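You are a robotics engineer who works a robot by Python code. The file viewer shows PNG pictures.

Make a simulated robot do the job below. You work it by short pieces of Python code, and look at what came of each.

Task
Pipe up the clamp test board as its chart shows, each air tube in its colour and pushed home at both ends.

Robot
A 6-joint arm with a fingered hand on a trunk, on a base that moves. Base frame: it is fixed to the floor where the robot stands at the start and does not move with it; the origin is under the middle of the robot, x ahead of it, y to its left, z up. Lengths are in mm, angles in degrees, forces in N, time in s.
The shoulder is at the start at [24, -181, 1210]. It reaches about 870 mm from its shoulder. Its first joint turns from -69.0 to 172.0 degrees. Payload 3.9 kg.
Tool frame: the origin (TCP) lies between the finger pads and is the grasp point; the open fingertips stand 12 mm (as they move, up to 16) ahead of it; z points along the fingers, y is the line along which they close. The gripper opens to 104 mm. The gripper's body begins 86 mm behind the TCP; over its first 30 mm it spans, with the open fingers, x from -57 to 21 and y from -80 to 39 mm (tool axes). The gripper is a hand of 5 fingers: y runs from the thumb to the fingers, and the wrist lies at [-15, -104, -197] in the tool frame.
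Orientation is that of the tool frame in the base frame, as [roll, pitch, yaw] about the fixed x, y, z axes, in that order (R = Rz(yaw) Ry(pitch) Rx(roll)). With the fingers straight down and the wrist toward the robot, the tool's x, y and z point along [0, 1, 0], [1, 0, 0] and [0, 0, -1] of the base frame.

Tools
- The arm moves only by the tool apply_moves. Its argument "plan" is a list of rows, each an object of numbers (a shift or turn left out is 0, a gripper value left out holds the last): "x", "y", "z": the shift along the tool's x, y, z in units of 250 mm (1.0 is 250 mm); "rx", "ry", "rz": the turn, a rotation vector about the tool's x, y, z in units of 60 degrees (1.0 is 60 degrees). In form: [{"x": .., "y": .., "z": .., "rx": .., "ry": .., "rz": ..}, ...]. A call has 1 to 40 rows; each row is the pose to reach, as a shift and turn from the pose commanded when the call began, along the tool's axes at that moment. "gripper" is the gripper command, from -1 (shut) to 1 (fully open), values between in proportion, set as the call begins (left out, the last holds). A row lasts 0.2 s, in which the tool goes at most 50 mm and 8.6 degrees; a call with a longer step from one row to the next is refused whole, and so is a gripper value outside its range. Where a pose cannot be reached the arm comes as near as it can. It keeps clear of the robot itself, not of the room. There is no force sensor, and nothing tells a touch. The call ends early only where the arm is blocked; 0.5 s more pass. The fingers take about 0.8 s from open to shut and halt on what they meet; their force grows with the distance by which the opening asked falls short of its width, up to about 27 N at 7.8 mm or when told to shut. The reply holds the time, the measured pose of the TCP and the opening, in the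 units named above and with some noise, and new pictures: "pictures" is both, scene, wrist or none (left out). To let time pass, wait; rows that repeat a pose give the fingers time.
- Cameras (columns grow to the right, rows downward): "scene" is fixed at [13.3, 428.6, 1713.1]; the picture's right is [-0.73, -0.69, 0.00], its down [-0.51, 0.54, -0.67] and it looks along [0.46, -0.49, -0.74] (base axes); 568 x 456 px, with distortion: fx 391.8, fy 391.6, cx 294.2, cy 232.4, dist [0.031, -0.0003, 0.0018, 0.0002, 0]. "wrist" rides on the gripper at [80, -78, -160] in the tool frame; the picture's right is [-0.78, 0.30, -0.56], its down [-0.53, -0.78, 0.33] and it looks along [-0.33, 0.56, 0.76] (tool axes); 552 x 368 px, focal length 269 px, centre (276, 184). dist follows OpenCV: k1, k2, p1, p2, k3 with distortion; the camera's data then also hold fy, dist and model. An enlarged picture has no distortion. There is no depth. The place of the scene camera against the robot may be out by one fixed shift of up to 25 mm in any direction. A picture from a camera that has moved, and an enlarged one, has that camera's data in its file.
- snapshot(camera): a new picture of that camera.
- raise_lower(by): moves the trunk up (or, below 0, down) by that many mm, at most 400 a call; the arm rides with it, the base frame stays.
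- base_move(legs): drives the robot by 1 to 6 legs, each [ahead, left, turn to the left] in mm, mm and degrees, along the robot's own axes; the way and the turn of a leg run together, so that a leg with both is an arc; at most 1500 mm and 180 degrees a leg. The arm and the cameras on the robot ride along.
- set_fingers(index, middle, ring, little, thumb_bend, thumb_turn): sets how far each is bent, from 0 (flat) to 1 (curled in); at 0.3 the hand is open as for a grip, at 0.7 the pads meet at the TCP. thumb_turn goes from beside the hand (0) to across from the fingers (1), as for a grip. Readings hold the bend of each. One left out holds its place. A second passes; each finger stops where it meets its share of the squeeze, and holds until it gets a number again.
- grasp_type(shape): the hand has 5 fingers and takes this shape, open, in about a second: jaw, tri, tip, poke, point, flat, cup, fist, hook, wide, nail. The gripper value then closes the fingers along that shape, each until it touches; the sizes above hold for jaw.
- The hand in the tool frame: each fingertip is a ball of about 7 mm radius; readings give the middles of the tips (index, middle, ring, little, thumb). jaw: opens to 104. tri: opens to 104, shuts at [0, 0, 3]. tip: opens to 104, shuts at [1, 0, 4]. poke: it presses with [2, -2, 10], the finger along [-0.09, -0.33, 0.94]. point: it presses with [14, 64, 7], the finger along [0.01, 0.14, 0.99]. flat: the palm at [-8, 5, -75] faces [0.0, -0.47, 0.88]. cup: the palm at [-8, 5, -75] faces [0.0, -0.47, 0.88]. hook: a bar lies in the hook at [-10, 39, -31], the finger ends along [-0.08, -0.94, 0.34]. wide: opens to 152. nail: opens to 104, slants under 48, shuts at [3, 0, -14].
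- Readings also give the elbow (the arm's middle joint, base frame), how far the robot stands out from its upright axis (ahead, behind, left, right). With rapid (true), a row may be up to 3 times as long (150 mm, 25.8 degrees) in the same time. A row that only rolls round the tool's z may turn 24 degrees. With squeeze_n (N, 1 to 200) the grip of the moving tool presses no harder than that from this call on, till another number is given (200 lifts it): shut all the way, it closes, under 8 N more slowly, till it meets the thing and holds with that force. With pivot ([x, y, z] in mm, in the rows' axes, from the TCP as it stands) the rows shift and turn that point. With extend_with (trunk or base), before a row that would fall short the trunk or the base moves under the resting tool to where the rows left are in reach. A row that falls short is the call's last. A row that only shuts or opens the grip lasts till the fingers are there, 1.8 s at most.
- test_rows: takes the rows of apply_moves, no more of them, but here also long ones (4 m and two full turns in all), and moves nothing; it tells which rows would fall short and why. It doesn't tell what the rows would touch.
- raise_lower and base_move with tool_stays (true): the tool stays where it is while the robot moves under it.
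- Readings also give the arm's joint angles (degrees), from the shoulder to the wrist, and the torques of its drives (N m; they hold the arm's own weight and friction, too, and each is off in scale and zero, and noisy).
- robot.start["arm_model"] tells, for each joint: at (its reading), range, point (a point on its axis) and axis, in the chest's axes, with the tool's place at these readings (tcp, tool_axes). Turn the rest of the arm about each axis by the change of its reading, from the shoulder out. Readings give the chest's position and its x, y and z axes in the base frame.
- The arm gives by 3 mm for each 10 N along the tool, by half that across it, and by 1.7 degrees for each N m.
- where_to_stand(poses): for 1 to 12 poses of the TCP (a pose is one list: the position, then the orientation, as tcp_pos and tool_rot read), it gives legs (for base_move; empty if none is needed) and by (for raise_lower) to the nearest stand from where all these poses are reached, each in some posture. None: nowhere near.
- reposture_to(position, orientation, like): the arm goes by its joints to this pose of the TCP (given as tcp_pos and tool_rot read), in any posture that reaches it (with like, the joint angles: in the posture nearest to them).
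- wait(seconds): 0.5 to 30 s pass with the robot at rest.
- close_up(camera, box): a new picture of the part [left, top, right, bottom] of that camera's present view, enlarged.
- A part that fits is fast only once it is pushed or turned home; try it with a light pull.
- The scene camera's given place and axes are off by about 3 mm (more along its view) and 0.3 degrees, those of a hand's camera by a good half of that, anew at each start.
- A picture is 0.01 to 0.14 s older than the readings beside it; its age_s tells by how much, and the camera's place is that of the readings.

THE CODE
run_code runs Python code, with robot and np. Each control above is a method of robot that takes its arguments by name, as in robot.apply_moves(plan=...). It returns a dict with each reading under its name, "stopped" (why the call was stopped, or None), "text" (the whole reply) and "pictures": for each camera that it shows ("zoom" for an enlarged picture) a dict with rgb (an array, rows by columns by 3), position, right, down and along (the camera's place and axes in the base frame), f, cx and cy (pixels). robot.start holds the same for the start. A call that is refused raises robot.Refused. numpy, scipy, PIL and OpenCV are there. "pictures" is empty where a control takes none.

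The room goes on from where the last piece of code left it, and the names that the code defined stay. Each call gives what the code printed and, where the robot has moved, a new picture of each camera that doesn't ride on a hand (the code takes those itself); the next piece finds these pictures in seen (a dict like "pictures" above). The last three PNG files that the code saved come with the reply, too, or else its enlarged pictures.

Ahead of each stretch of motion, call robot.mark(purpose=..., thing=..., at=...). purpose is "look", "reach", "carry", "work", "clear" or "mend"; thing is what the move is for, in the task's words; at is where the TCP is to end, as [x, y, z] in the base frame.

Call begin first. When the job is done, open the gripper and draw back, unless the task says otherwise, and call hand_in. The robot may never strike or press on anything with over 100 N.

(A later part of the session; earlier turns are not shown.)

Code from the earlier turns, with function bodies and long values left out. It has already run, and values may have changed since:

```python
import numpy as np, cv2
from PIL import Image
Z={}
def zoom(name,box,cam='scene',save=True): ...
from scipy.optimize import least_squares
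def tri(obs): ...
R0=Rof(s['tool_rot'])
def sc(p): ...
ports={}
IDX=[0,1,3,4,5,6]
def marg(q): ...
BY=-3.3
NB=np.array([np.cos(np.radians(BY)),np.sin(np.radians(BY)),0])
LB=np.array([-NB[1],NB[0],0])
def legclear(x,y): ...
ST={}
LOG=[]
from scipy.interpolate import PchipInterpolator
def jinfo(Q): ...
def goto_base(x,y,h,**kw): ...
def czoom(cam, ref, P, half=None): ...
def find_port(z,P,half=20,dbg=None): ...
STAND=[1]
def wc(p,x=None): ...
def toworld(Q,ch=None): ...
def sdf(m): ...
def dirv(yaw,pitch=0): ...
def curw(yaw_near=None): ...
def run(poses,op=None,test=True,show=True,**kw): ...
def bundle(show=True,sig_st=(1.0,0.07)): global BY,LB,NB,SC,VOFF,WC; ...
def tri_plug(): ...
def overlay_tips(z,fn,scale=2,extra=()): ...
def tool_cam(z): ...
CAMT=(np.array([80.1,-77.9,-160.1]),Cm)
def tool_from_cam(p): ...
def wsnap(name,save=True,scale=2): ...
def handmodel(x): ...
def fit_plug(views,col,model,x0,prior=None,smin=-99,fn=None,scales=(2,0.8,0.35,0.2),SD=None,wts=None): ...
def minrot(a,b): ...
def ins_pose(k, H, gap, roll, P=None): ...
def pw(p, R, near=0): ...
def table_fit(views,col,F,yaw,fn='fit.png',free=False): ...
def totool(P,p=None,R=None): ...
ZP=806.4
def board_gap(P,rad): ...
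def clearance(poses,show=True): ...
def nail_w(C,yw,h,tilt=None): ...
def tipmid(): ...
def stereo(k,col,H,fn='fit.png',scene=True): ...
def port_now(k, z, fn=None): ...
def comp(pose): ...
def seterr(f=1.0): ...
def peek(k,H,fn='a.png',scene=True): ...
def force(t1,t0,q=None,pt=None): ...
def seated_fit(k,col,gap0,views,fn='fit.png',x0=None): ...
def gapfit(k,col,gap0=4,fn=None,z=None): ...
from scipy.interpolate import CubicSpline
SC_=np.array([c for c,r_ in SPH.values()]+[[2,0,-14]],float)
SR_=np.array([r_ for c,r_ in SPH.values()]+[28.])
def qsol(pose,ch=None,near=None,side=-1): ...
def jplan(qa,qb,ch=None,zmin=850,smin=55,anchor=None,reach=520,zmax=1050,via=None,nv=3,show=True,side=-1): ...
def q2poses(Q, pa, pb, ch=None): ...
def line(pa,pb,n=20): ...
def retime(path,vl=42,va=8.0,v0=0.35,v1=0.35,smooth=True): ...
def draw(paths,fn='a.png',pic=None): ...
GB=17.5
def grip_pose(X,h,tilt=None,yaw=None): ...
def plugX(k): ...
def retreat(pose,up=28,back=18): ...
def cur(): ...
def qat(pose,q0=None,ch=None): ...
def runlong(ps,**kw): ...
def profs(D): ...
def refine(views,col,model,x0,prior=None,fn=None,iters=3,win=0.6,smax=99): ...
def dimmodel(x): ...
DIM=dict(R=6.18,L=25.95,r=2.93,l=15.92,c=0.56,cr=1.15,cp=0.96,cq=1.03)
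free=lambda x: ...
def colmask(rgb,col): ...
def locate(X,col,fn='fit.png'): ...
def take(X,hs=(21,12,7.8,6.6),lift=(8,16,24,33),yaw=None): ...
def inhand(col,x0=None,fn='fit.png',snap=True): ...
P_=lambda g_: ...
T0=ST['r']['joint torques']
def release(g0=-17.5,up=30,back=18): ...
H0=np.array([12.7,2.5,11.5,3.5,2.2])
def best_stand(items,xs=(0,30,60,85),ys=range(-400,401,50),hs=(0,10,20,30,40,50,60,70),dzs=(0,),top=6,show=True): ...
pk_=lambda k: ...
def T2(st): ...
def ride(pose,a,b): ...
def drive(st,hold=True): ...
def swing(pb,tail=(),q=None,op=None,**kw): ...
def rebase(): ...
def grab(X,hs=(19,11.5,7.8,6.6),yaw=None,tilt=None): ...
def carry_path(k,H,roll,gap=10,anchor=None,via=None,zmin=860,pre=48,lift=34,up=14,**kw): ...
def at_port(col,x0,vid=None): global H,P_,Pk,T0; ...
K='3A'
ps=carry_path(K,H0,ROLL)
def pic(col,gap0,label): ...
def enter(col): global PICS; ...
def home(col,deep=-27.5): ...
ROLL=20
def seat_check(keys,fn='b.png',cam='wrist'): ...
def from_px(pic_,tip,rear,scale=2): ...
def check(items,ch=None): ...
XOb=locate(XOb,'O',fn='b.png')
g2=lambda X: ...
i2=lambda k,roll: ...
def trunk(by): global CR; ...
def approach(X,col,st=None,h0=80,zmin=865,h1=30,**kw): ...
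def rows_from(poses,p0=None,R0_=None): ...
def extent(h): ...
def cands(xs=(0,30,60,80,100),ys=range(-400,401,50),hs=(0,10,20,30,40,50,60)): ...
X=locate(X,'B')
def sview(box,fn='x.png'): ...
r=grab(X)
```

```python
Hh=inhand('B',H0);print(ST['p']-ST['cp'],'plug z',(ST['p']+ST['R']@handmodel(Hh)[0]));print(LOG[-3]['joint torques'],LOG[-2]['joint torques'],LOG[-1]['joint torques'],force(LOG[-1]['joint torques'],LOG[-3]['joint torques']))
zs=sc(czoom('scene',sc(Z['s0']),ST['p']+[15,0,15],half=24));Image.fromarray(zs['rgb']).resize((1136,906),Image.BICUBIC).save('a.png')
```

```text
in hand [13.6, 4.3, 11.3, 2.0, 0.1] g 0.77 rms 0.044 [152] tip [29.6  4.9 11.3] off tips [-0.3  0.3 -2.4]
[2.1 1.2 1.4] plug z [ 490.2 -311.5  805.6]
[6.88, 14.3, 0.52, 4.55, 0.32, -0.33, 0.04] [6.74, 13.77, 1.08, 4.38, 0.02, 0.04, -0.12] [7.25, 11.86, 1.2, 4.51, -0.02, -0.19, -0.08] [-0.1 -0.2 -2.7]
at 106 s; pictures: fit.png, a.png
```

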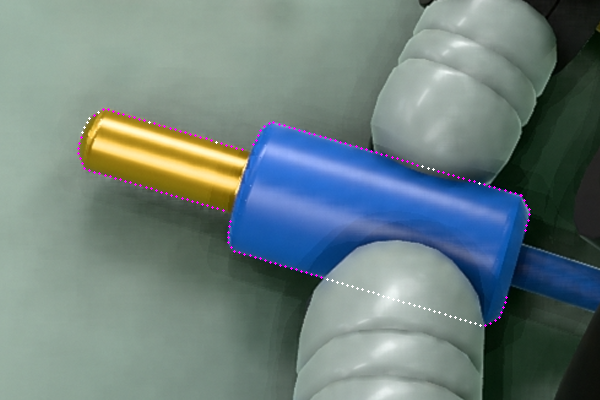

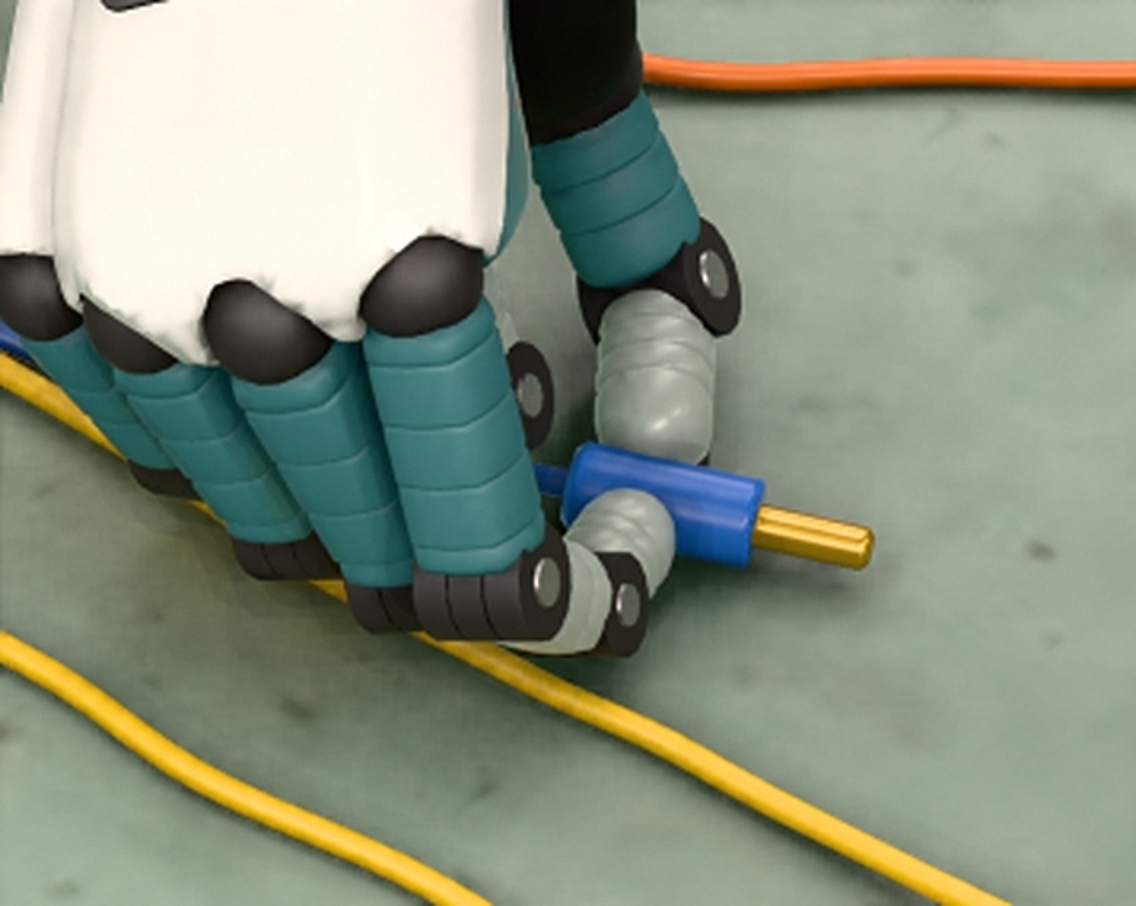

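```python
K='C4pull';ROLL=0;H1=Hh+[0,-1,0.7,1,3]
ps=carry_path(K,H1,ROLL,anchor=np.array([650,-280,810]),reach=260,up=0,pre=40)
robot.mark(purpose='carry',thing='blue air tube plug to clamp 4 PULL',at=ins_pose(K,H1,-16,ROLL)[0].tolist())
r=run(ps);at_port('B',H1)
sview([230,90,400,250])
```

```text
jplan cost 33 marg 10 sv 0.23
36
clear board/table {'cam': (63, 167), 'stalk': (105, 156), 'body': (63, 33), 'thumbbase': (48, 37), 'knuck': (56, 21), 'wrist': (65, 105), 'little': (89, 6), 'ring': (71, 6), 'mid': (56, 12)}
t 113.5 stop None tcp [ 738.4 -403.4  964. ] err [ 1.  -0.9  0.4] [0.1 0.2 0. ] open 1.7 [4.4, 6.9, -12.2] [3.2, -13.1, -14.1] q [   2   48   85    4 -100  142]
in hand [14.2, 4.7, 10.0, 4.8, 4.0] g 0.75 rms 0.044 [154] tip [30.1  6.1 11.1] off tips [ 0.1  0.2 -4.5]
port not seen 0.7908364534378052
err [-0.8  1.6  0.3]
x (453, 568, 3) 1111.3 225.2 403.1
at 114 s; pictures: scene, fit.png, w.png, x.png
```

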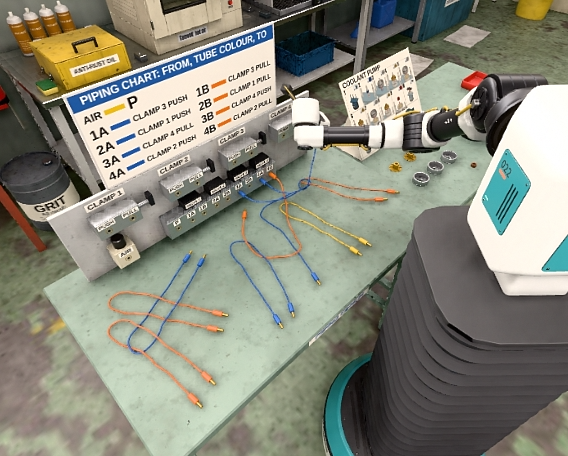

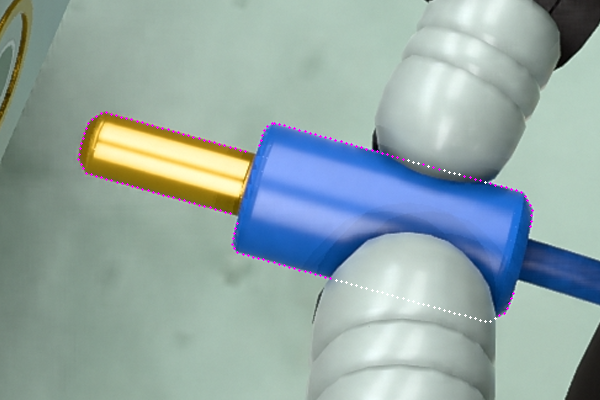

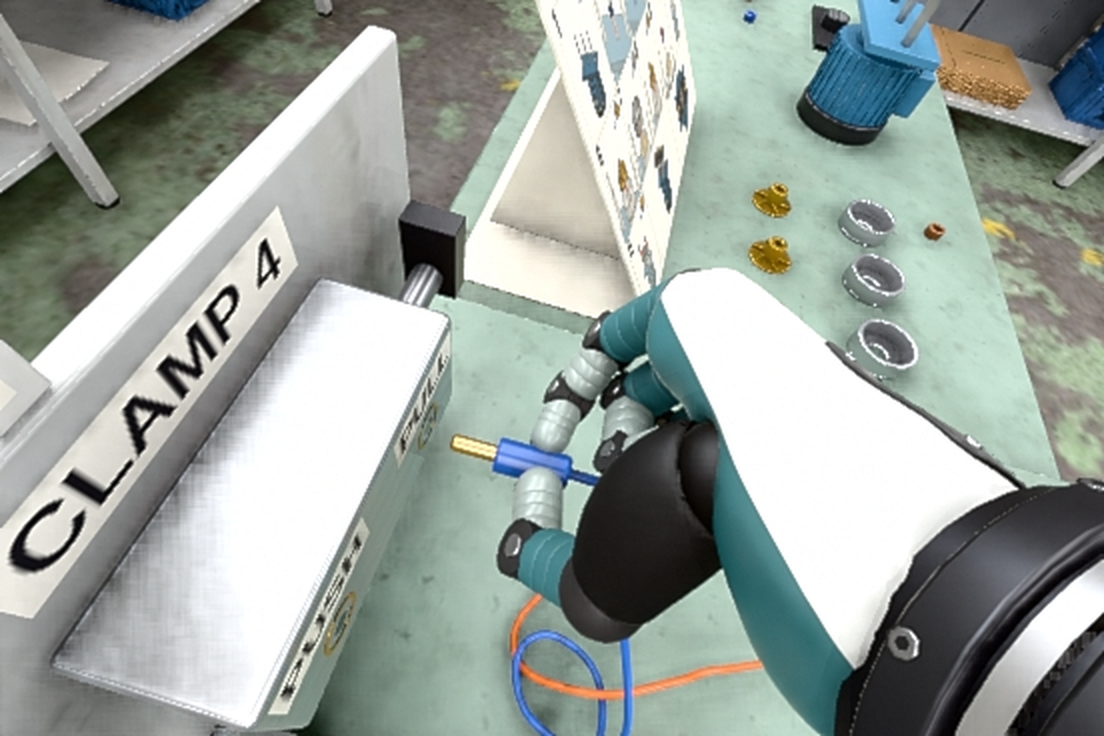

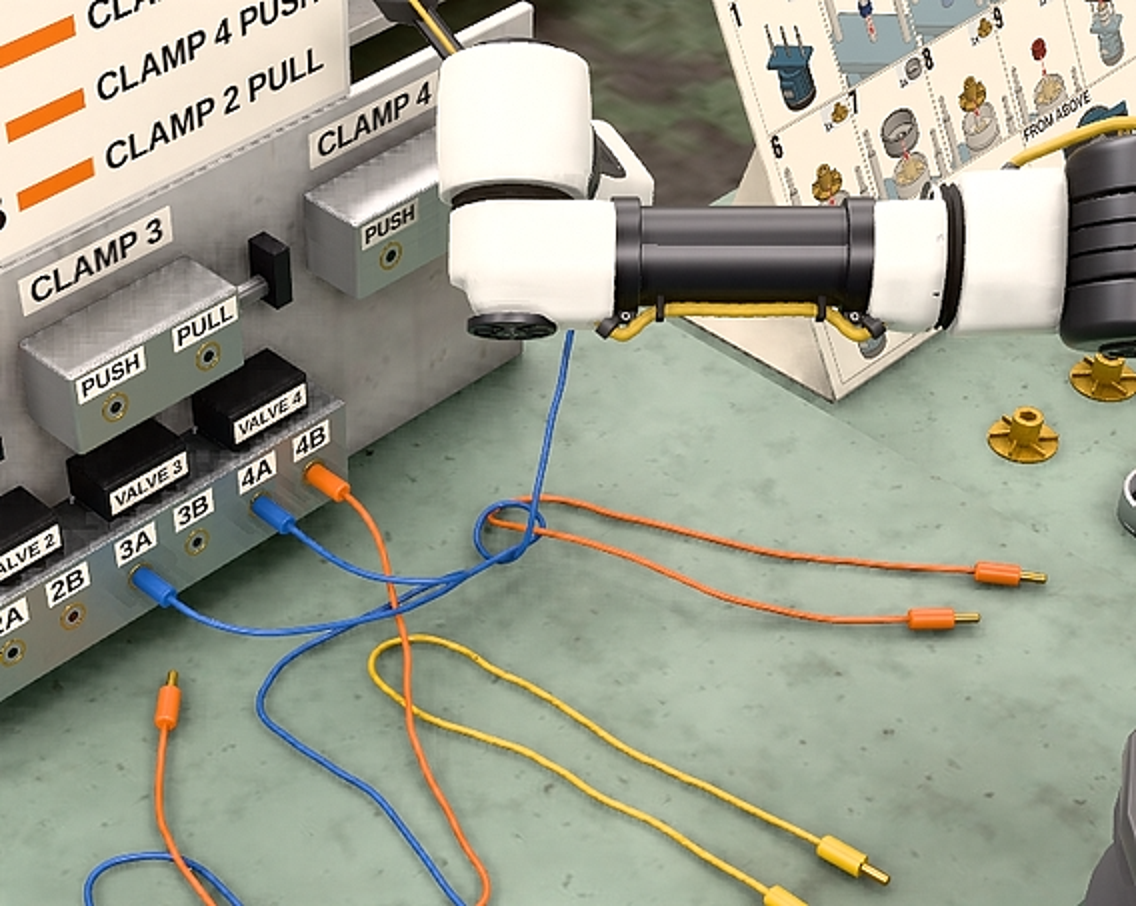

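```python
def port_now(k,z,fn='a.png'):
    zc=wc(z);P,sco,im=find_port(zc,ports[k],half=14)
    if fn: Image.fromarray(im).save(fn)
    e=np.cross(NB,ports[k]-zc['position']);e/=np.linalg.norm(e);d=9 if P is None else (P-ports[k])@e
    print('port',k,'score %.2f'%sco,'across %.2f'%d)
    return ports[k]+d*e if sco>0.6 and abs(d)<1.8 else ports[k]
def gapfit(k,col,gap0=4,fn=None,z=None):
    zw=ST['zw'] if z is None else z;e=np.cross(NB,ports[k]-zw['position']);e/=np.linalg.norm(e);SD=[sdf(colmask(zw['rgb'],col))];best=None
    def model(x):
        a=dirv(BY+x[1],0);return ports[k]+x[2]*e-x[0]*a,a,dict(DIM,l=1.5)
    pri=lambda x:np.array([x[2]/1.5,x[1]/10,(x[0]-gap0)/20])
    for g0 in (gap0,gap0+2.5,gap0-2.5,gap0+5):
        x,g=fit_plug([zw],col,model,[g0,0,0],prior=pri,SD=SD,scales=(1.2,.5,.25))
        if best is None or g>best[1]: best=(x,g)
    x,g=fit_plug([zw],col,model,best[0],prior=pri,SD=SD,scales=(.25,),fn=fn);print(k,'gap %.1f yaw %.1f off %.1f'%tuple(x),round(g,2))
    return x[0] if g>0.25 and abs(x[0]-gap0)<9 else np.nan
def home(col,deep=-28):
    run([P_(g_) for g_ in (-6.5,-6.5,-6.5,-10,-14,-18,-22,-25.5,deep)],op=0,squeeze_n=200)
    g,hg=pic(col,0,'push');f_=force(ST['r']['joint torques'],T0)[0]
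    if g>1.0 or (np.isnan(g) and hg>-5.5):
        deep-=4;run([P_(deep+2),P_(deep)]);g,hg=pic(col,0,'push more')
    if g>1.0: return None
    g0=-15.9+(hg-(-0.7 if np.isnan(g) else max(g,-0.7)))+1.7   # about where the arm rests without force
    assert -26<g0<-14
    run([P_((deep+g0)/2),P_(g0),P_(g0+3.2)]);g,hg=pic(col,0,'pull')
    return None if g>1.8 else g0
Pk=port_now(K,czoom('wrist',wc(Z['wh']),ports[K]))
ok=enter('B');print(ok)
if ok: G0=home('B');print(G0)
```

```text
port C4pull score 0.79 across 1.10
clear board/table {'cam': (27, 333), 'stalk': (69, 324), 'body': (35, 202), 'thumbbase': (19, 205), 'knuck': (27, 190), 'wrist': (89, 278), 'little': (57, 176), 'ring': (40, 175), 'mid': (25, 179)}
t 115.0 stop None tcp [ 751.1 -405.2  966.7] err [-1.9 -2.2  1.3] [-0.2 -0.2 -0. ] open 1.7 [4.4, 6.9, -12.2] [1.6, -13.6, -12.8] q [  8  46  78   1 -99 139]
C4pull gap 10.7 yaw 0.4 off 0.8 0.55
    in gap 10.7 hand 10.0 force [ 4.  -0.5 -0.8]
True
t 117.3 stop None tcp [ 766.9 -404.8  966.5] err [-7.6 -0.9  1.1] [-0.2 -0.1  0.1] open 1.1 [3.5, 6.9, -11.0] [-0.4, -13.3, -15.6] q [ 13  44  71  -2 -96 136]
C4pull gap -1.3 yaw 0.3 off 0.6 0.58
    push gap -1.3 hand -5.9 force [22.7 -5.  -3.5]
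t 118.4 stop None tcp [ 766.7 -405.1  965.8] err [ 4.  -1.7  0.4] [-0.2 -0.4  0.2] open 0.6 [4.1, 7.2, -11.4] [0.9, -13.6, -14.5] q [ 11  45  74   0 -97 137]
C4pull gap -0.6 yaw -0.5 off -0.1 0.64
    pull gap -0.6 hand -3.5 force [-3.6 -0.7 -1.1]
-19.35614705104116
at 118 s; pictures: scene, a.png, ins.png
```

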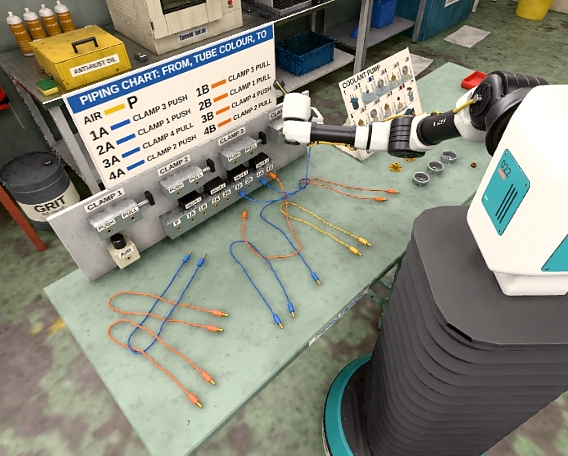

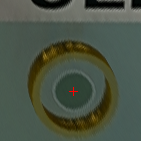

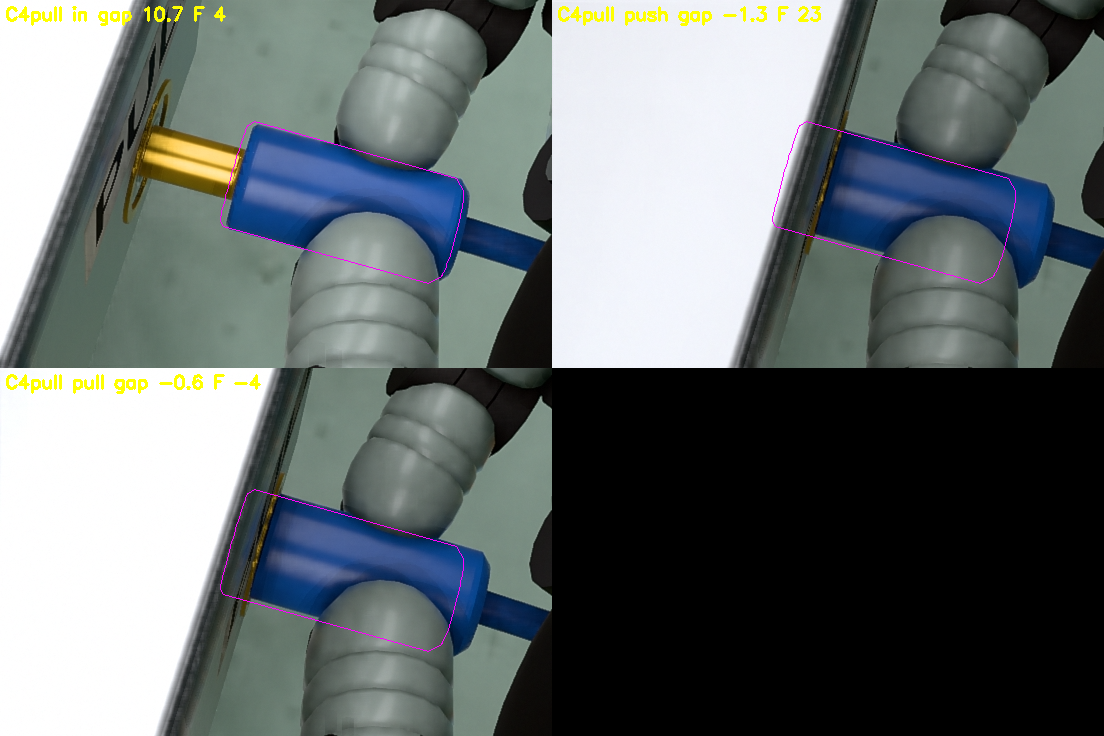

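```python
r=release(G0,30,25)
seat_check(['C4pull'])
def scene_locate(X,col,fn='fit.png'):
    z=sc(czoom('scene',sc(Z['s0']),X[:3]));SD=[sdf(colmask(z['rgb'],col))];best=None
    m2=lambda x:(np.r_[x[:2],ZP],dirv(x[2]),DIM)
    for dx in (0,3,-3):
        x,g=fit_plug([z],col,m2,np.r_[(X[:3]+dx*dirv(X[3]))[:2],X[3]],SD=SD,scales=(3,1.2,.6))
        if best is None or g>best[1]: best=(x,g)
    x,rms=refine([z],col,m2,best[0],fn=fn,iters=3);print('scene plug',np.round(x,1),refine.n);return np.r_[x[:2],ZP,x[2]%360,0]
zx=sview([300,150,420,246])
zz=sc(dict(Z['x']));
XOa=scene_locate(from_px(sc(dict(Z['s0'])),(386.5,199),(375,199),1),'O','a.png');XOb=scene_locate(XOb,'O',None)
check([('O4a',grip_pose(XOa,7)),('O4a up',grip_pose(XOa,70)),('O4b',grip_pose(XOb,7)),('O4b up',grip_pose(XOb,70)),('3B',ins_pose('3B',H1,-30,12)),('3B pre',ins_pose('3B',H1,48,12)),('C4push',ins_pose('C4push',H1,-30,0)),('pre',ins_pose('C4push',H1,40,0))])
```

```text
t 120.3 stop None tcp [ 744.5 -402.9  999.4] err [ 1.3 -2.3  2.3] [-0.2 -0.3  0.2] open 23.7 [2.4, 18.8, -14.1] [1.9, -19.9, -14.8] q [   5   50   86    6 -105  141]
C4pull gap -0.1 yaw -0.4 off -0.2 0.95
x (453, 568, 3) 1849.0 -25.5 388.8
scene plug [ 457.6 -475.6  217. ] [179]
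scene plug [ 449.5 -534.9  211.6] [175]
O4a (array([  -6,   51,   53,   84, -103, -106]), 'marg 12 sv 0.18')
O4a up (array([-23,  65,  72, 104, -96, -97]), 'marg 19 sv 0.21')
O4b (array([  -1,   52,   34,   82, -103, -119]), 'marg 12 sv 0.07')
O4b up (array([ -27,   67,   61,  110,  -95, -106]), 'marg 20 sv 0.18')
3B (array([ 48,  17,  15, -25, -65, 150]), 'marg 13 sv 0.06')
3B pre (array([ 24,  15,  59, -21, -87, 147]), 'marg 25 sv 0.35')
C4push (array([ 23,  35,  65, -12, -95, 133]), 'marg 20 sv 0.33')
pre (array([   8,   37,   87,   -7, -106,  139]), 'marg 9 sv 0.37')
at 120 s; pictures: scene, b.png, x.png, a.png
```

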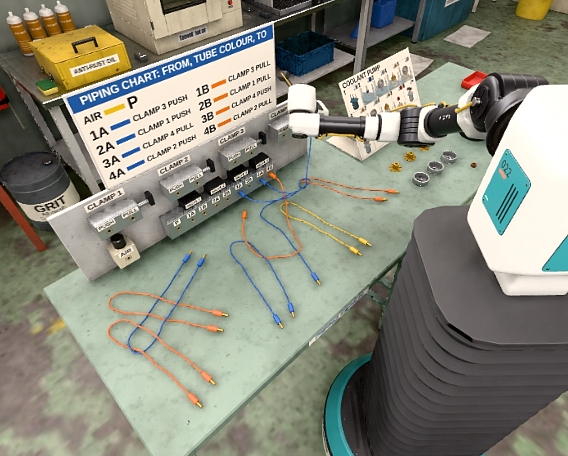

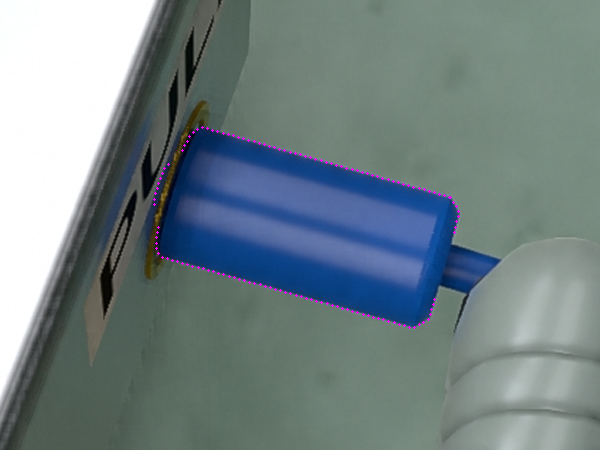

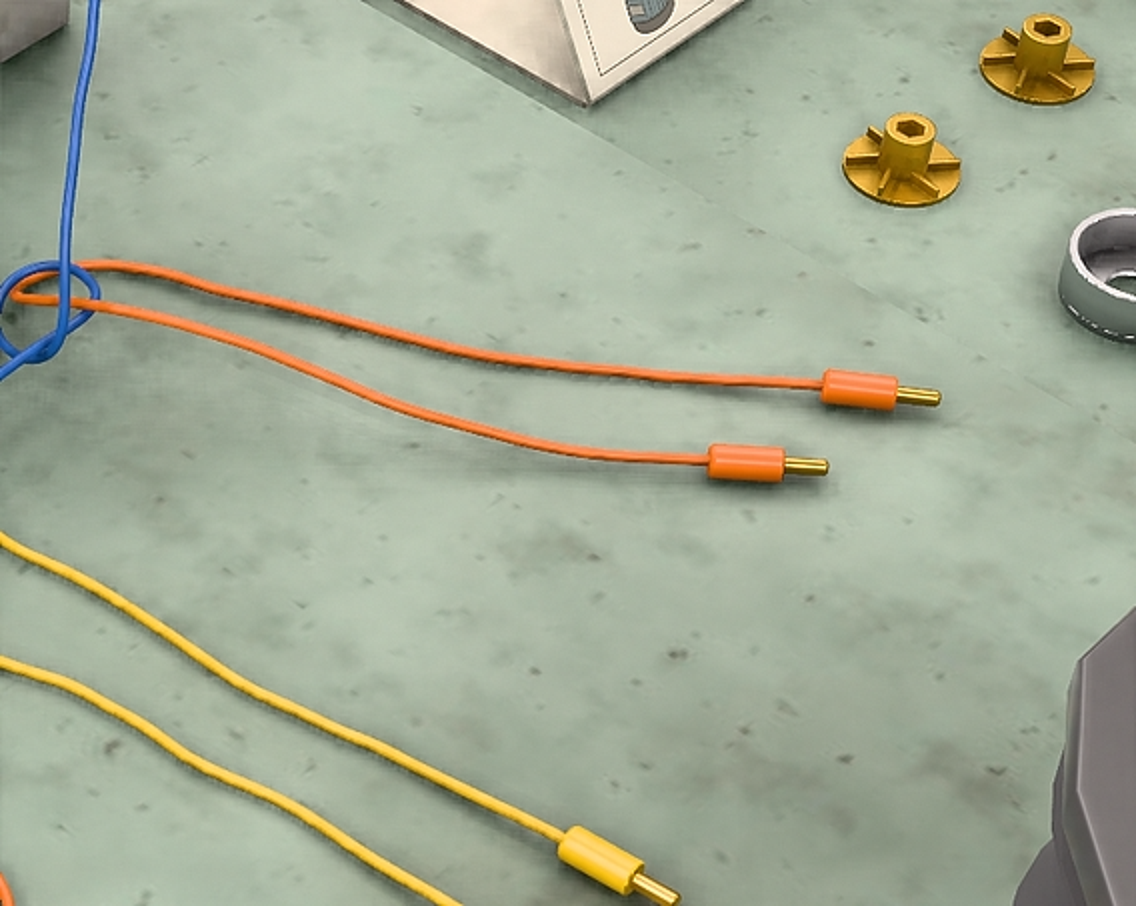

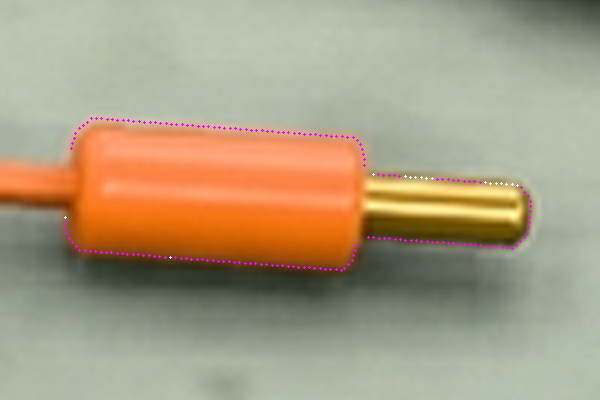

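```python
for dz in (-15,-30,-45):
    print(dz);ch=(ST['ch'][0]+[0,0,dz],ST['ch'][1])
    check([('O4a',grip_pose(XOa,7)),('O4a up',grip_pose(XOa,70)),('O4b',grip_pose(XOb,7)),('O4b up',grip_pose(XOb,70)),('3B',ins_pose('3B',H1,-30,12)),('C4push',ins_pose('C4push',H1,-30,0)),('pre',ins_pose('C4push',H1,40,0))],ch)
```

```text
-15
O4a (array([ -10,   54,   59,   89, -102, -103]), 'marg 13 sv 0.20')
O4a up (array([-27,  69,  75, 110, -93, -97]), 'marg 22 sv 0.20')
O4b (array([  -9,   55,   45,   90, -102, -113]), 'marg 13 sv 0.13')
O4b up (array([ -32,   71,   64,  116,  -92, -106]), 'marg 23 sv 0.17')
3B (array([ 44,  18,  26, -23, -72, 146]), 'marg 24 sv 0.14')
C4push (array([ 23,  36,  67, -12, -97, 132]), 'marg 18 sv 0.34')
pre (array([   8,   38,   89,   -6, -108,  139]), 'marg 7 sv 0.36')
-30
O4a (array([ -14,   57,   64,   94, -100, -101]), 'marg 15 sv 0.21')
O4a up (array([-32,  74,  77, 116, -90, -97]), 'marg 25 sv 0.17')
O4b (array([ -15,   59,   51,   97, -100, -110]), 'marg 15 sv 0.16')
O4b up (array([ -39,   77,   67,  123,  -89, -107]), 'marg 26 sv 0.15')
3B (array([ 42,  18,  33, -21, -76, 145]), 'marg 27 sv 0.18')
C4push (array([ 23,  37,  69, -11, -99, 131]), 'marg 16 sv 0.34')
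pre (array([   8,   40,   91,   -5, -110,  138]), 'marg 5 sv 0.34')
-45
O4a (array([-18,  60,  68,  99, -99, -99]), 'marg 16 sv 0.22')
O4a up (array([-38,  80,  79, 123, -86, -99]), 'marg 28 sv 0.14')
O4b (array([ -21,   62,   56,  103,  -98, -107]), 'marg 17 sv 0.17')
O4b up (array([ -47,   83,   69,  132,  -85, -110]), 'marg 19 sv 0.12')
3B (array([ 40,  19,  38, -20, -80, 143]), 'marg 29 sv 0.21')
C4push (array([  23,   38,   71,  -10, -101,  130]), 'marg 14 sv 0.34')
pre (array([   9,   41,   93,   -4, -112,  138]), 'marg 3 sv 0.32')
at 120 s; pictures: none, as the robot has not moved
```

```python
Z['w0']['tR']=R0
for nm,a,b in [('bottom',(455,358),(722,320)),('top',(588,200),(677,165))]:
    print(nm,*tri([(wc(Z['w0']),a[0]/2,a[1]/2),(sc(Z['s0']),b[0]/2,b[1]/2)]))
ch=(ST['ch'][0]+[0,0,-20],ST['ch'][1])
for X_ in (XOa,XOb):
    for h in (7,70):
        q=qsol(grip_pose(X_,h),ch);P,R,pts=toworld(q,ch);print('j5',pts[0,3],'j6',pts[0,4],'wrist',pts[0,5],'cam',P[0]+R[0]@CAMT[0],'elbow',pts[0,2])
```

```text
bottom [ 667.4 -649.4  760.3] [2.412929911651817, 2.412929911651813]
top [ 811.7 -651.2 1024.4] [1.7453395528662394, 1.745339552865983]
j5 [ 438.8 -485.4 1074.7] j6 [ 618.6 -484.   956.7] wrist [ 581.1 -470.7  918.6] cam [ 522.1 -523.5  972. ] elbow [ 354.  -485.2 1130.3]
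j5 [ 456.  -514.1 1157.3] j6 [ 618.6 -484.  1019.7] wrist [ 581.1 -470.7  981.6] cam [ 522.1 -523.5 1035. ] elbow [ 372.5 -526.5 1213.5]
j5 [ 439.9 -510.9 1080.9] j6 [ 609.1 -558.3  956.7] wrist [ 573.  -541.6  918.6] cam [ 509.3 -588.6  972. ] elbow [ 359.7 -487.4 1138.4]
j5 [ 454.4 -541.9 1168.3] j6 [ 609.1 -558.3 1019.7] wrist [ 573.  -541.6  981.6] cam [ 509.3 -588.6 1035. ] elbow [ 372.3 -532.5 1227.1]
at 120 s; pictures: none, as the robot has not moved
```

```python
OBST=[]
def hang(k,foot):
    # rough line of a tube that hangs from an upper port to a point near the table
    a=ports[k]-26*NB;b=ports[k]-60*NB-[0,0,12];c=ports[k]-82*NB+0.15*((np.array(foot)-ports[k])@LB)*LB-[0,0,55]
    P=np.array([a,b,c,foot],float);return PchipInterpolator([0,1,2.4,5],P)(np.linspace(0,5,11))
def jplan(qa,qb,ch=None,zmin=850,smin=55,anchor=None,reach=520,zmax=1080,via=None,nv=4,show=True,side=-1,omin=18):
    ch=ch or ST['ch'];u=np.linspace(0,1,41);uk=np.linspace(0,1,nv+2);ends=toworld(np.array([qa,qb]),ch)
    ramp=np.clip(np.minimum(u,1-u)/0.2,0,1)[:,None]
    def spheres(P,R): return P[:,None]+np.einsum('nij,kj->nki',R,SC_)
    OB=np.vstack(OBST) if OBST else np.array([[0,0,-1e4]])
    def odist(S): return np.linalg.norm(S[:,:,None]-OB,axis=-1).min(-1)-SR_
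    Se=spheres(ends[0],ends[1])
    def lim(ve,v): return np.minimum(np.where(u[:,None]<.5,ve[0],ve[1]),v)*(1-ramp)+v*ramp
    gmin=lim(board_gap(Se,SR_),smin);hmin=lim(Se[...,2]-SR_,zmin);dmin=lim(odist(Se),omin)
    def Qof(x):
        K_=qa+uk[:,None]*(qb-qa);K_[1:-1][:,IDX]+=x.reshape(nv,6);return CubicSpline(uk,K_,bc_type='natural')
    def rr(x):
        Q=Qof(x)(u);P,R,pts=toworld(Q,ch);S=spheres(P,R);sv=jinfo(Q)*side
        Sc=(S-ch[0])@ch[1];body=np.hypot(np.maximum(Sc[...,0]-40,0),np.maximum(np.abs(Sc[...,1])-60,0))-SR_
        o=[np.diff(Q[:,IDX],axis=0).ravel()/5.4,np.diff(P,axis=0).ravel()/11,np.diff(P,2,axis=0).ravel()/2.2,
           np.maximum(0,7-marg(Q))/1.0,np.maximum(0,0.18-sv)*40,np.maximum(0,gmin-board_gap(S,SR_)).ravel()/3,np.maximum(0,hmin-(S[...,2]-SR_)).ravel()/3,
           np.maximum(0,dmin-odist(S)).ravel()/3,
           np.maximum(0,P[:,2]-zmax)/10,np.maximum(0,170-body).ravel()/5,np.maximum(0,900-pts[:,2:5,2]).ravel()/5,np.maximum(0,-635-S[...,1]+SR_).ravel()/5]
        if anchor is not None: o.append(np.maximum(0,np.linalg.norm(P-anchor,axis=1)-reach)/3)
        if via is not None:
            for t,p in via: o.append((P[int(round(t*40))]-p)/4)
        return np.concatenate(o)
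    f=least_squares(lambda d:rr(d-1),np.ones(nv*6),diff_step=0.02,max_nfev=40);F=Qof(f.x-1);Q=F(np.linspace(0,1,200))
    P,R,_=toworld(Q,ch)
    if show: print('jplan cost %.0f marg %.0f sv %.2f tubes %.0f'%(f.cost,marg(Q).min(),(jinfo(Q)*side).min(),odist(spheres(P,R))[30:-30].min()),'TCP',[np.round(p).astype(int).tolist() for p in P[::40]])
    return Q
OBST=[hang('C4pull',[665,-350,830])]
robot.mark(purpose='reach',thing='orange air tube plug for 3B',at=grip_pose(XOa,7)[0].tolist())
ps=swing(grip_pose(XOa,95),[grip_pose(XOa,50)],zmin=870);runlong(ps)
trunk(-20)
X=locate(XOa,'O');rebase();Image.fromarray(Z['wh']['rgb']).resize((1104,736),Image.LANCZOS).save('w.png')
```

```text
jplan cost 41 marg 7 sv 0.18 tubes 18 TCP [[743, -401, 997], [678, -415, 984], [617, -429, 952], [563, -444, 927], [513, -456, 904]]
36
clear board/table {'cam': (52, 204), 'stalk': (95, 192), 'body': (74, 69), 'thumbbase': (61, 73), 'knuck': (55, 57), 'wrist': (89, 141), 'little': (86, 43), 'ring': (68, 43), 'mid': (54, 48)}
t 128.0 stop None tcp [ 466.8 -470.4  835.1] err [ 0.1 -2.7 -1.2] [-0.  -0.  -0.1] open 23.7 [2.4, 18.8, -14.1] [1.9, -19.9, -14.8] q [-19  61  69 100 -98 -98]
t 129.0 stop None tcp [467.7, -470.8, 816.9] [-179.9, -29.9, -143.0] open 23.7 idx [2.4, 18.8, -14.1] thumb [1.9, -19.9, -14.8] 
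  q [-19.4, 61.4, 0.0, 69.4, 99.9, -97.3, -98.1] base [35.2, -164.8, 45.0] chest [16.1, -193.6, 1322.0]
[ -33.9   -6.9 1322. ] [ 0.2  0.2 -0. ] [-425.0, 32.0]
plug [ 457.1 -476.   807.3  218.1   -0.3] g 0.80 rms 0.034 [165] moved [-0.5 -0.4  0.9  1.1 -0.3]
at 129 s; pictures: scene, fit.png, w.png
```

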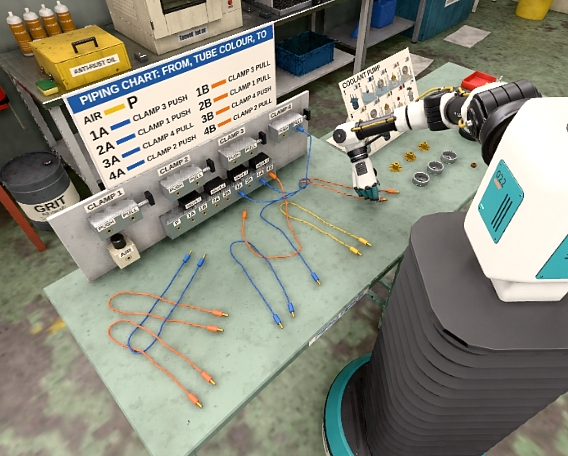

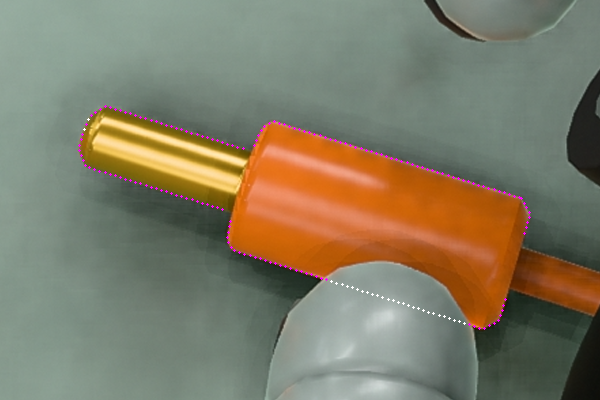

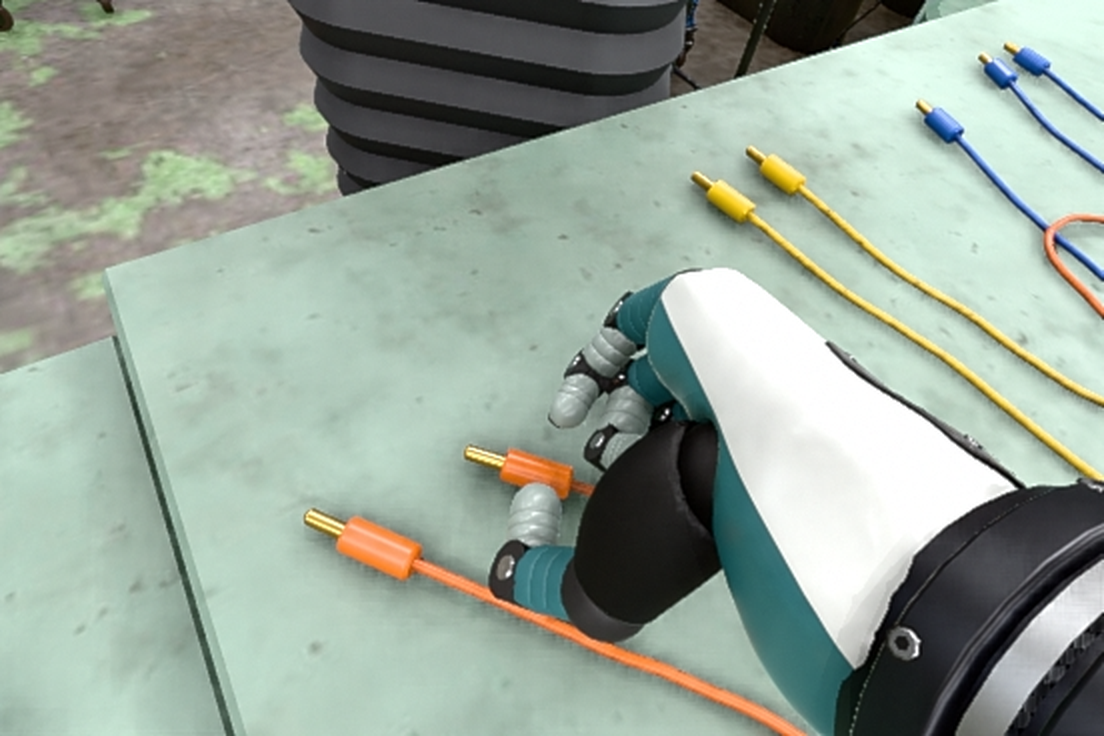

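```python
def take_check(X,col,**kw):
    r=grab(X,**kw);Hh=inhand(col,H0);off=Hh[:3]-GB*dirv(Hh[3],Hh[4])-tipmid();print('err',ST['p']-ST['cp'])
    assert abs(off[2]+2.2)<2.0 and abs(off[0])<4 and abs(off[1])<2.5,off
    return Hh+[0,-0.3,0.3,1,3]
H1=take_check(X,'O')
K='3B';ROLL=12
ps=carry_path(K,H1,ROLL,anchor=np.array([660,-350,820]),reach=260,up=22,pre=48,zmin=870)
robot.mark(purpose='carry',thing='orange air tube plug to port 3B',at=ins_pose(K,H1,-16,ROLL)[0].tolist())
r=runlong(ps);at_port('O',H1)
sview([230,120,400,256])
```

```text
t 130.2 stop None tcp [ 466.  -469.2  794.8] err [-0.1 -1.3  1.9] [ 0.1 -0.2 -0. ] open 23.8 [2.4, 18.8, -14.1] [3.4, -20.1, -14.7] q [ -14   56   64   92 -100 -101]
t 131.6 stop None tcp [ 466.5 -468.8  794.3] err [ 0.4 -0.9  1.4] [-0.  -0.3 -0.1] open 8.9 [4.1, 9.4, -14.2] [3.3, -12.8, -16.1] q [ -14   56   64   92 -100 -101]
in hand [12.4, 1.5, 13.4, 0.5, -0.2] g 0.86 rms 0.041 [164] tip [28.4  1.7 13.3] off tips [-0.8 -0.3 -1.6]
err [ 0.1 -0.5  0.8]
jplan cost 56 marg 7 sv 0.22 tubes 36 TCP [[466, -468, 827], [520, -403, 887], [569, -338, 906], [615, -274, 904], [667, -218, 890]]
37
clear board/table {'cam': (35, 167), 'stalk': (64, 156), 'body': (55, 33), 'thumbbase': (44, 37), 'knuck': (53, 21), 'wrist': (55, 105), 'little': (87, 6), 'ring': (69, 6), 'mid': (54, 12)}
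t 140.0 stop None tcp [ 748.3 -177.5  839.2] err [ 0.2  0.1 -2.9] [0.  0.  0.1] open 7.1 [3.1, 9.4, -13.1] [2.1, -12.4, -14.5] q [ 30  17  52 -21 -84 144]
in hand [12.6, 2.5, 11.5, 4.2, 1.4] g 0.81 rms 0.052 [167] tip [28.6  3.6 11.9] off tips [-0.2 -0.3 -2.2]
port 3B score 1.15 across 0.18
err [-0.4  1.2 -2. ]
x (453, 568, 3) 1305.8 214.9 374.2
at 140 s; pictures: scene, w.png, a.png, x.png
```

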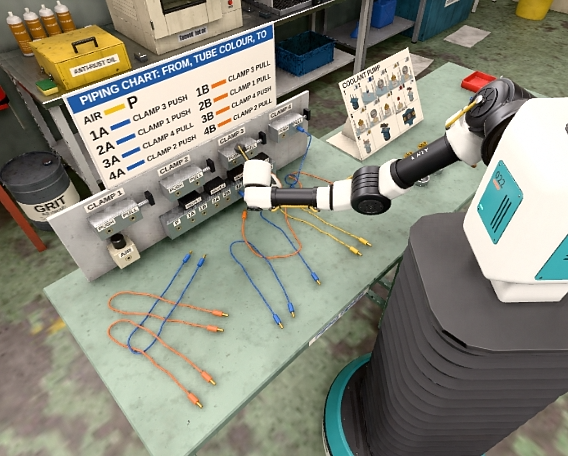

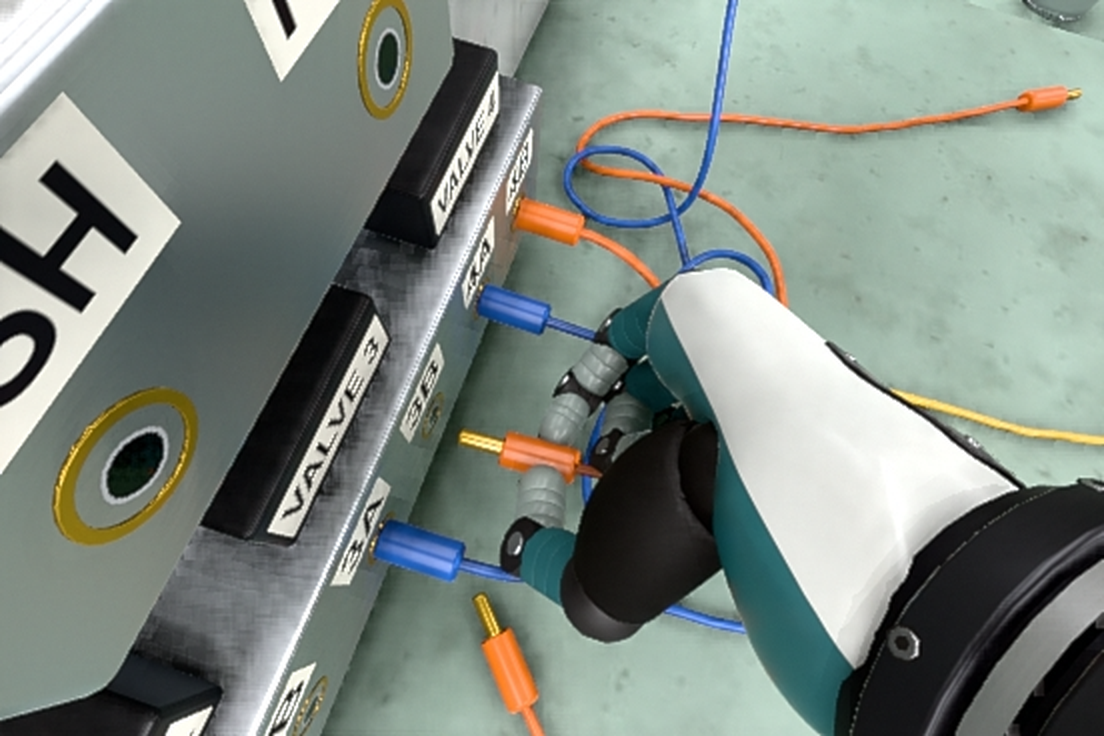

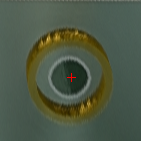

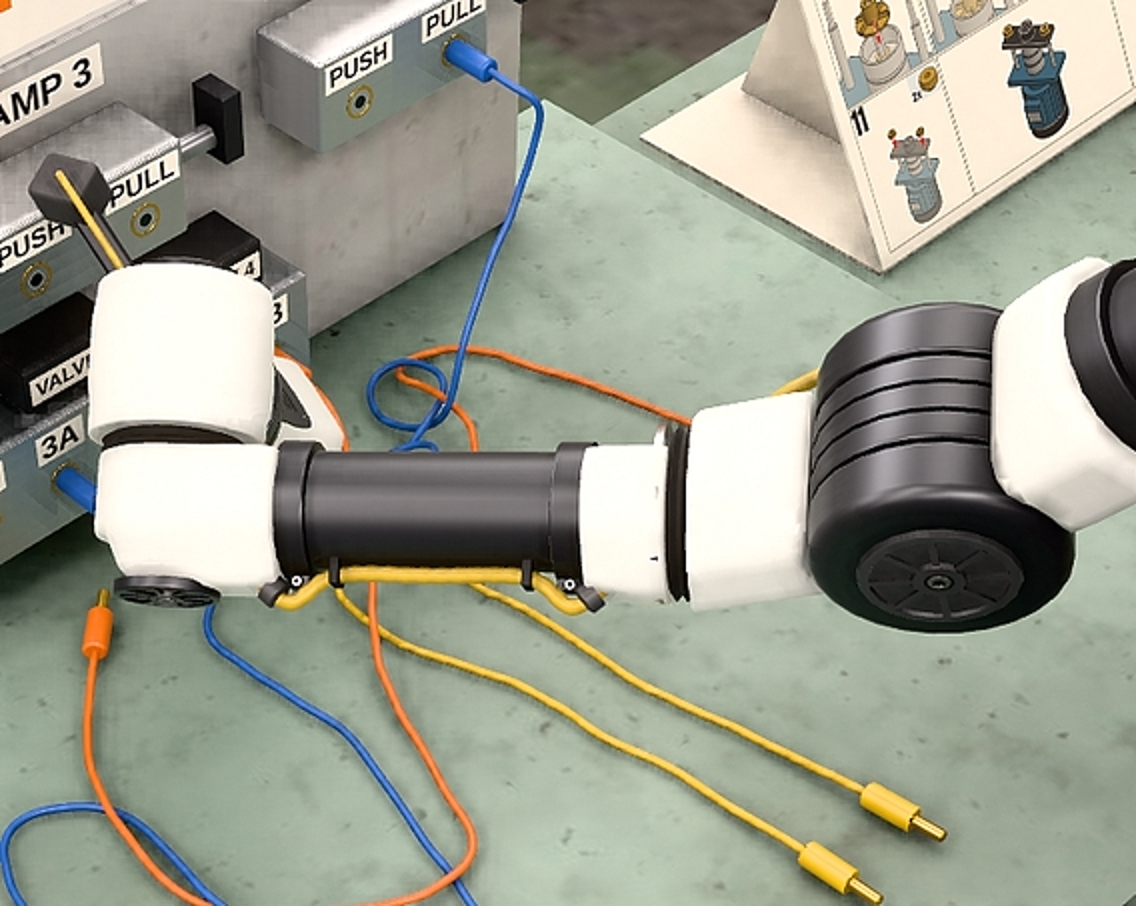

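```python
ok=enter('O');print(ok)
if ok: G0=home('O');print(G0)
```

```text
clear board/table {'cam': (22, 225), 'stalk': (36, 216), 'body': (24, 81), 'thumbbase': (11, 91), 'knuck': (24, 59), 'wrist': (52, 171), 'little': (56, 49), 'ring': (39, 46), 'mid': (24, 48)}
t 141.7 stop None tcp [ 764.6 -180.7  842.1] err [ 0.  -1.7 -1.6] [-0.3  0.4 -0.1] open 7.1 [3.1, 9.4, -13.1] [1.9, -13.2, -14.8] q [ 35  17  43 -22 -82 147]
3B gap 11.6 yaw 2.2 off -0.6 0.65
    in gap 11.6 hand 10.3 force [ 3.8 -1.  -1.7]
True
t 143.9 stop None tcp [ 779.6 -180.2  843. ] err [-6.5 -0.3 -0.7] [-0.5  0.6 -0.2] open 4.6 [5.1, 9.1, -12.4] [-0.2, -10.9, -16.6] q [ 41  17  32 -23 -76 148]
3B gap 0.1 yaw 0.5 off 0.4 0.61
    push gap 0.1 hand -4.5 force [20.2 -3.8 -3.5]
t 144.8 stop None tcp [ 777.1 -180.1  845.1] err [ 3.4 -0.7  1.4] [-0.3  0.2  0.1] open 3.5 [5.1, 9.1, -12.4] [1.7, -12.0, -15.1] q [ 38  17  38 -22 -79 147]
3B gap -0.2 yaw 0.7 off -0.1 0.51
    pull gap -0.2 hand -2.7 force [-5.2 -2.6  0.8]
-18.805268865933723
at 145 s; pictures: scene, ins.png
```

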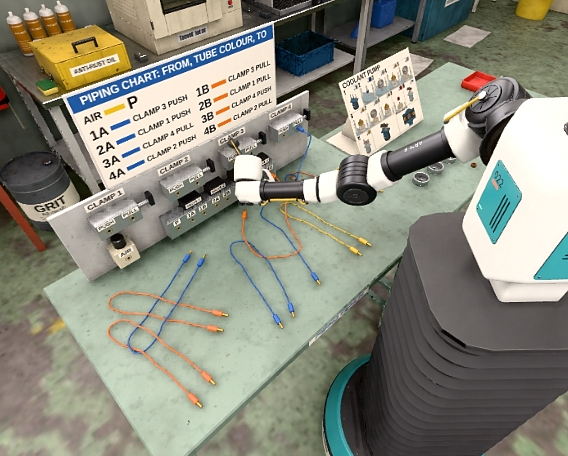

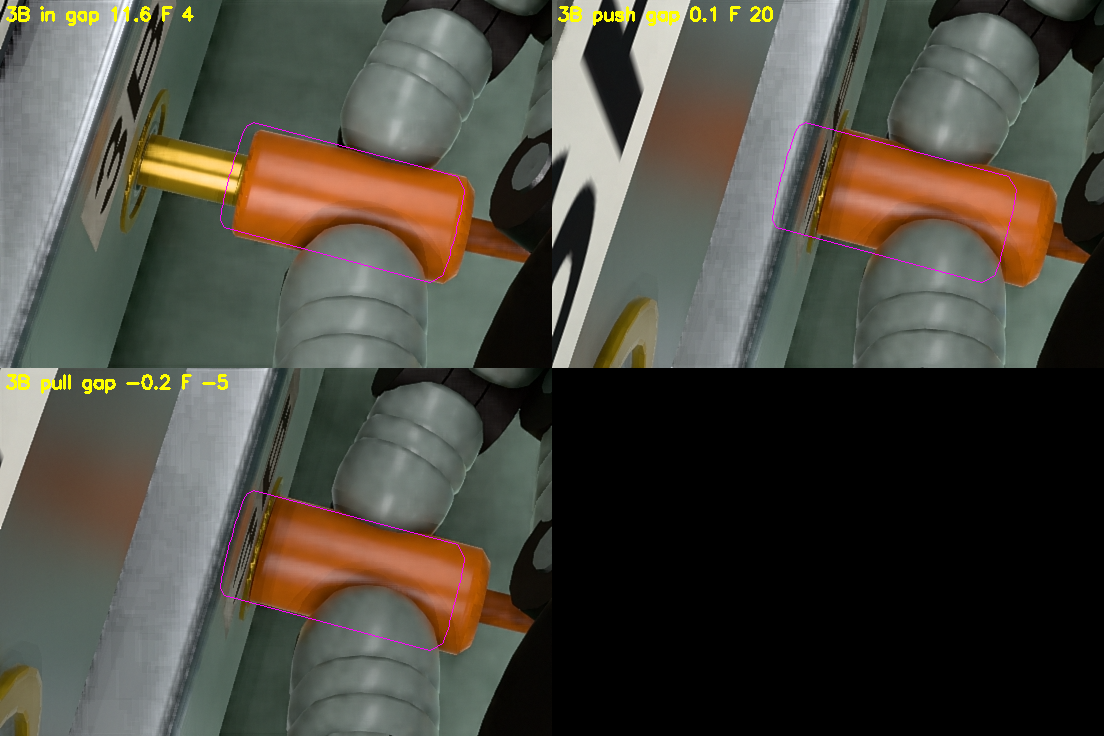

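```python
r=release(G0,32,25)
seat_check(['3A','3B','4A'])
X=locate(XOb,'O')
check([('O4b',grip_pose(X,7)),('O4b up',grip_pose(X,70))])
X=approach(X,'O',zmin=875,thing='free plug of the orange air tube from 3B')
sview([240,120,380,232])
```

```text
t 146.3 stop None tcp [ 750.1 -184.5  876.3] err [-2.5 -0.9  0.3] [-0.4  0.5 -0.1] open 25.6 [2.7, 19.0, -14.1] [2.1, -19.8, -15.6] q [ 30  18  57 -20 -90 144]
3A gap -1.4 yaw 0.8 off -1.1 0.87
3B gap -1.4 yaw 0.8 off -1.0 0.82
4A gap -1.1 yaw 0.7 off -0.9 0.88
plug [ 494.2 -502.3  807.   210.    -0.4] g 0.91 rms 0.046 [177] moved [44.6 32.6  0.6 -1.6 -0.4]
O4b None
O4b up (array([ -12,   64,   55,  102, -104, -102]), 'marg 11 sv 0.16')
jplan cost 56 marg 10 sv 0.16 tubes 19 TCP [[753, -184, 876], [688, -251, 889], [629, -315, 895], [584, -375, 899], [542, -435, 892]]
34
clear board/table {'cam': (58, 184), 'stalk': (77, 172), 'body': (52, 49), 'thumbbase': (41, 53), 'knuck': (51, 37), 'wrist': (55, 121), 'little': (85, 23), 'ring': (67, 23), 'mid': (52, 28)}
t 154.1 stop None tcp [ 503.8 -498.2  817.4] err [-0.4 -2.6  1.1] [-0.4  0.2 -0.1] open 23.8 [2.7, 19.0, -14.1] [2.1, -19.8, -15.6] q [  -2   57   46   89 -106 -106]
plug [ 492.1 -504.1  806.5  209.6   -0.4] g 0.83 rms 0.030 [158] moved [-2.1 -1.8 -0.4 -0.5  0.1]
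err [ 0.  -2.4  1. ]
x (453, 568, 3) 1586.4 220.2 454.7
at 154 s; pictures: scene, fit.png, w.png, x.png
```

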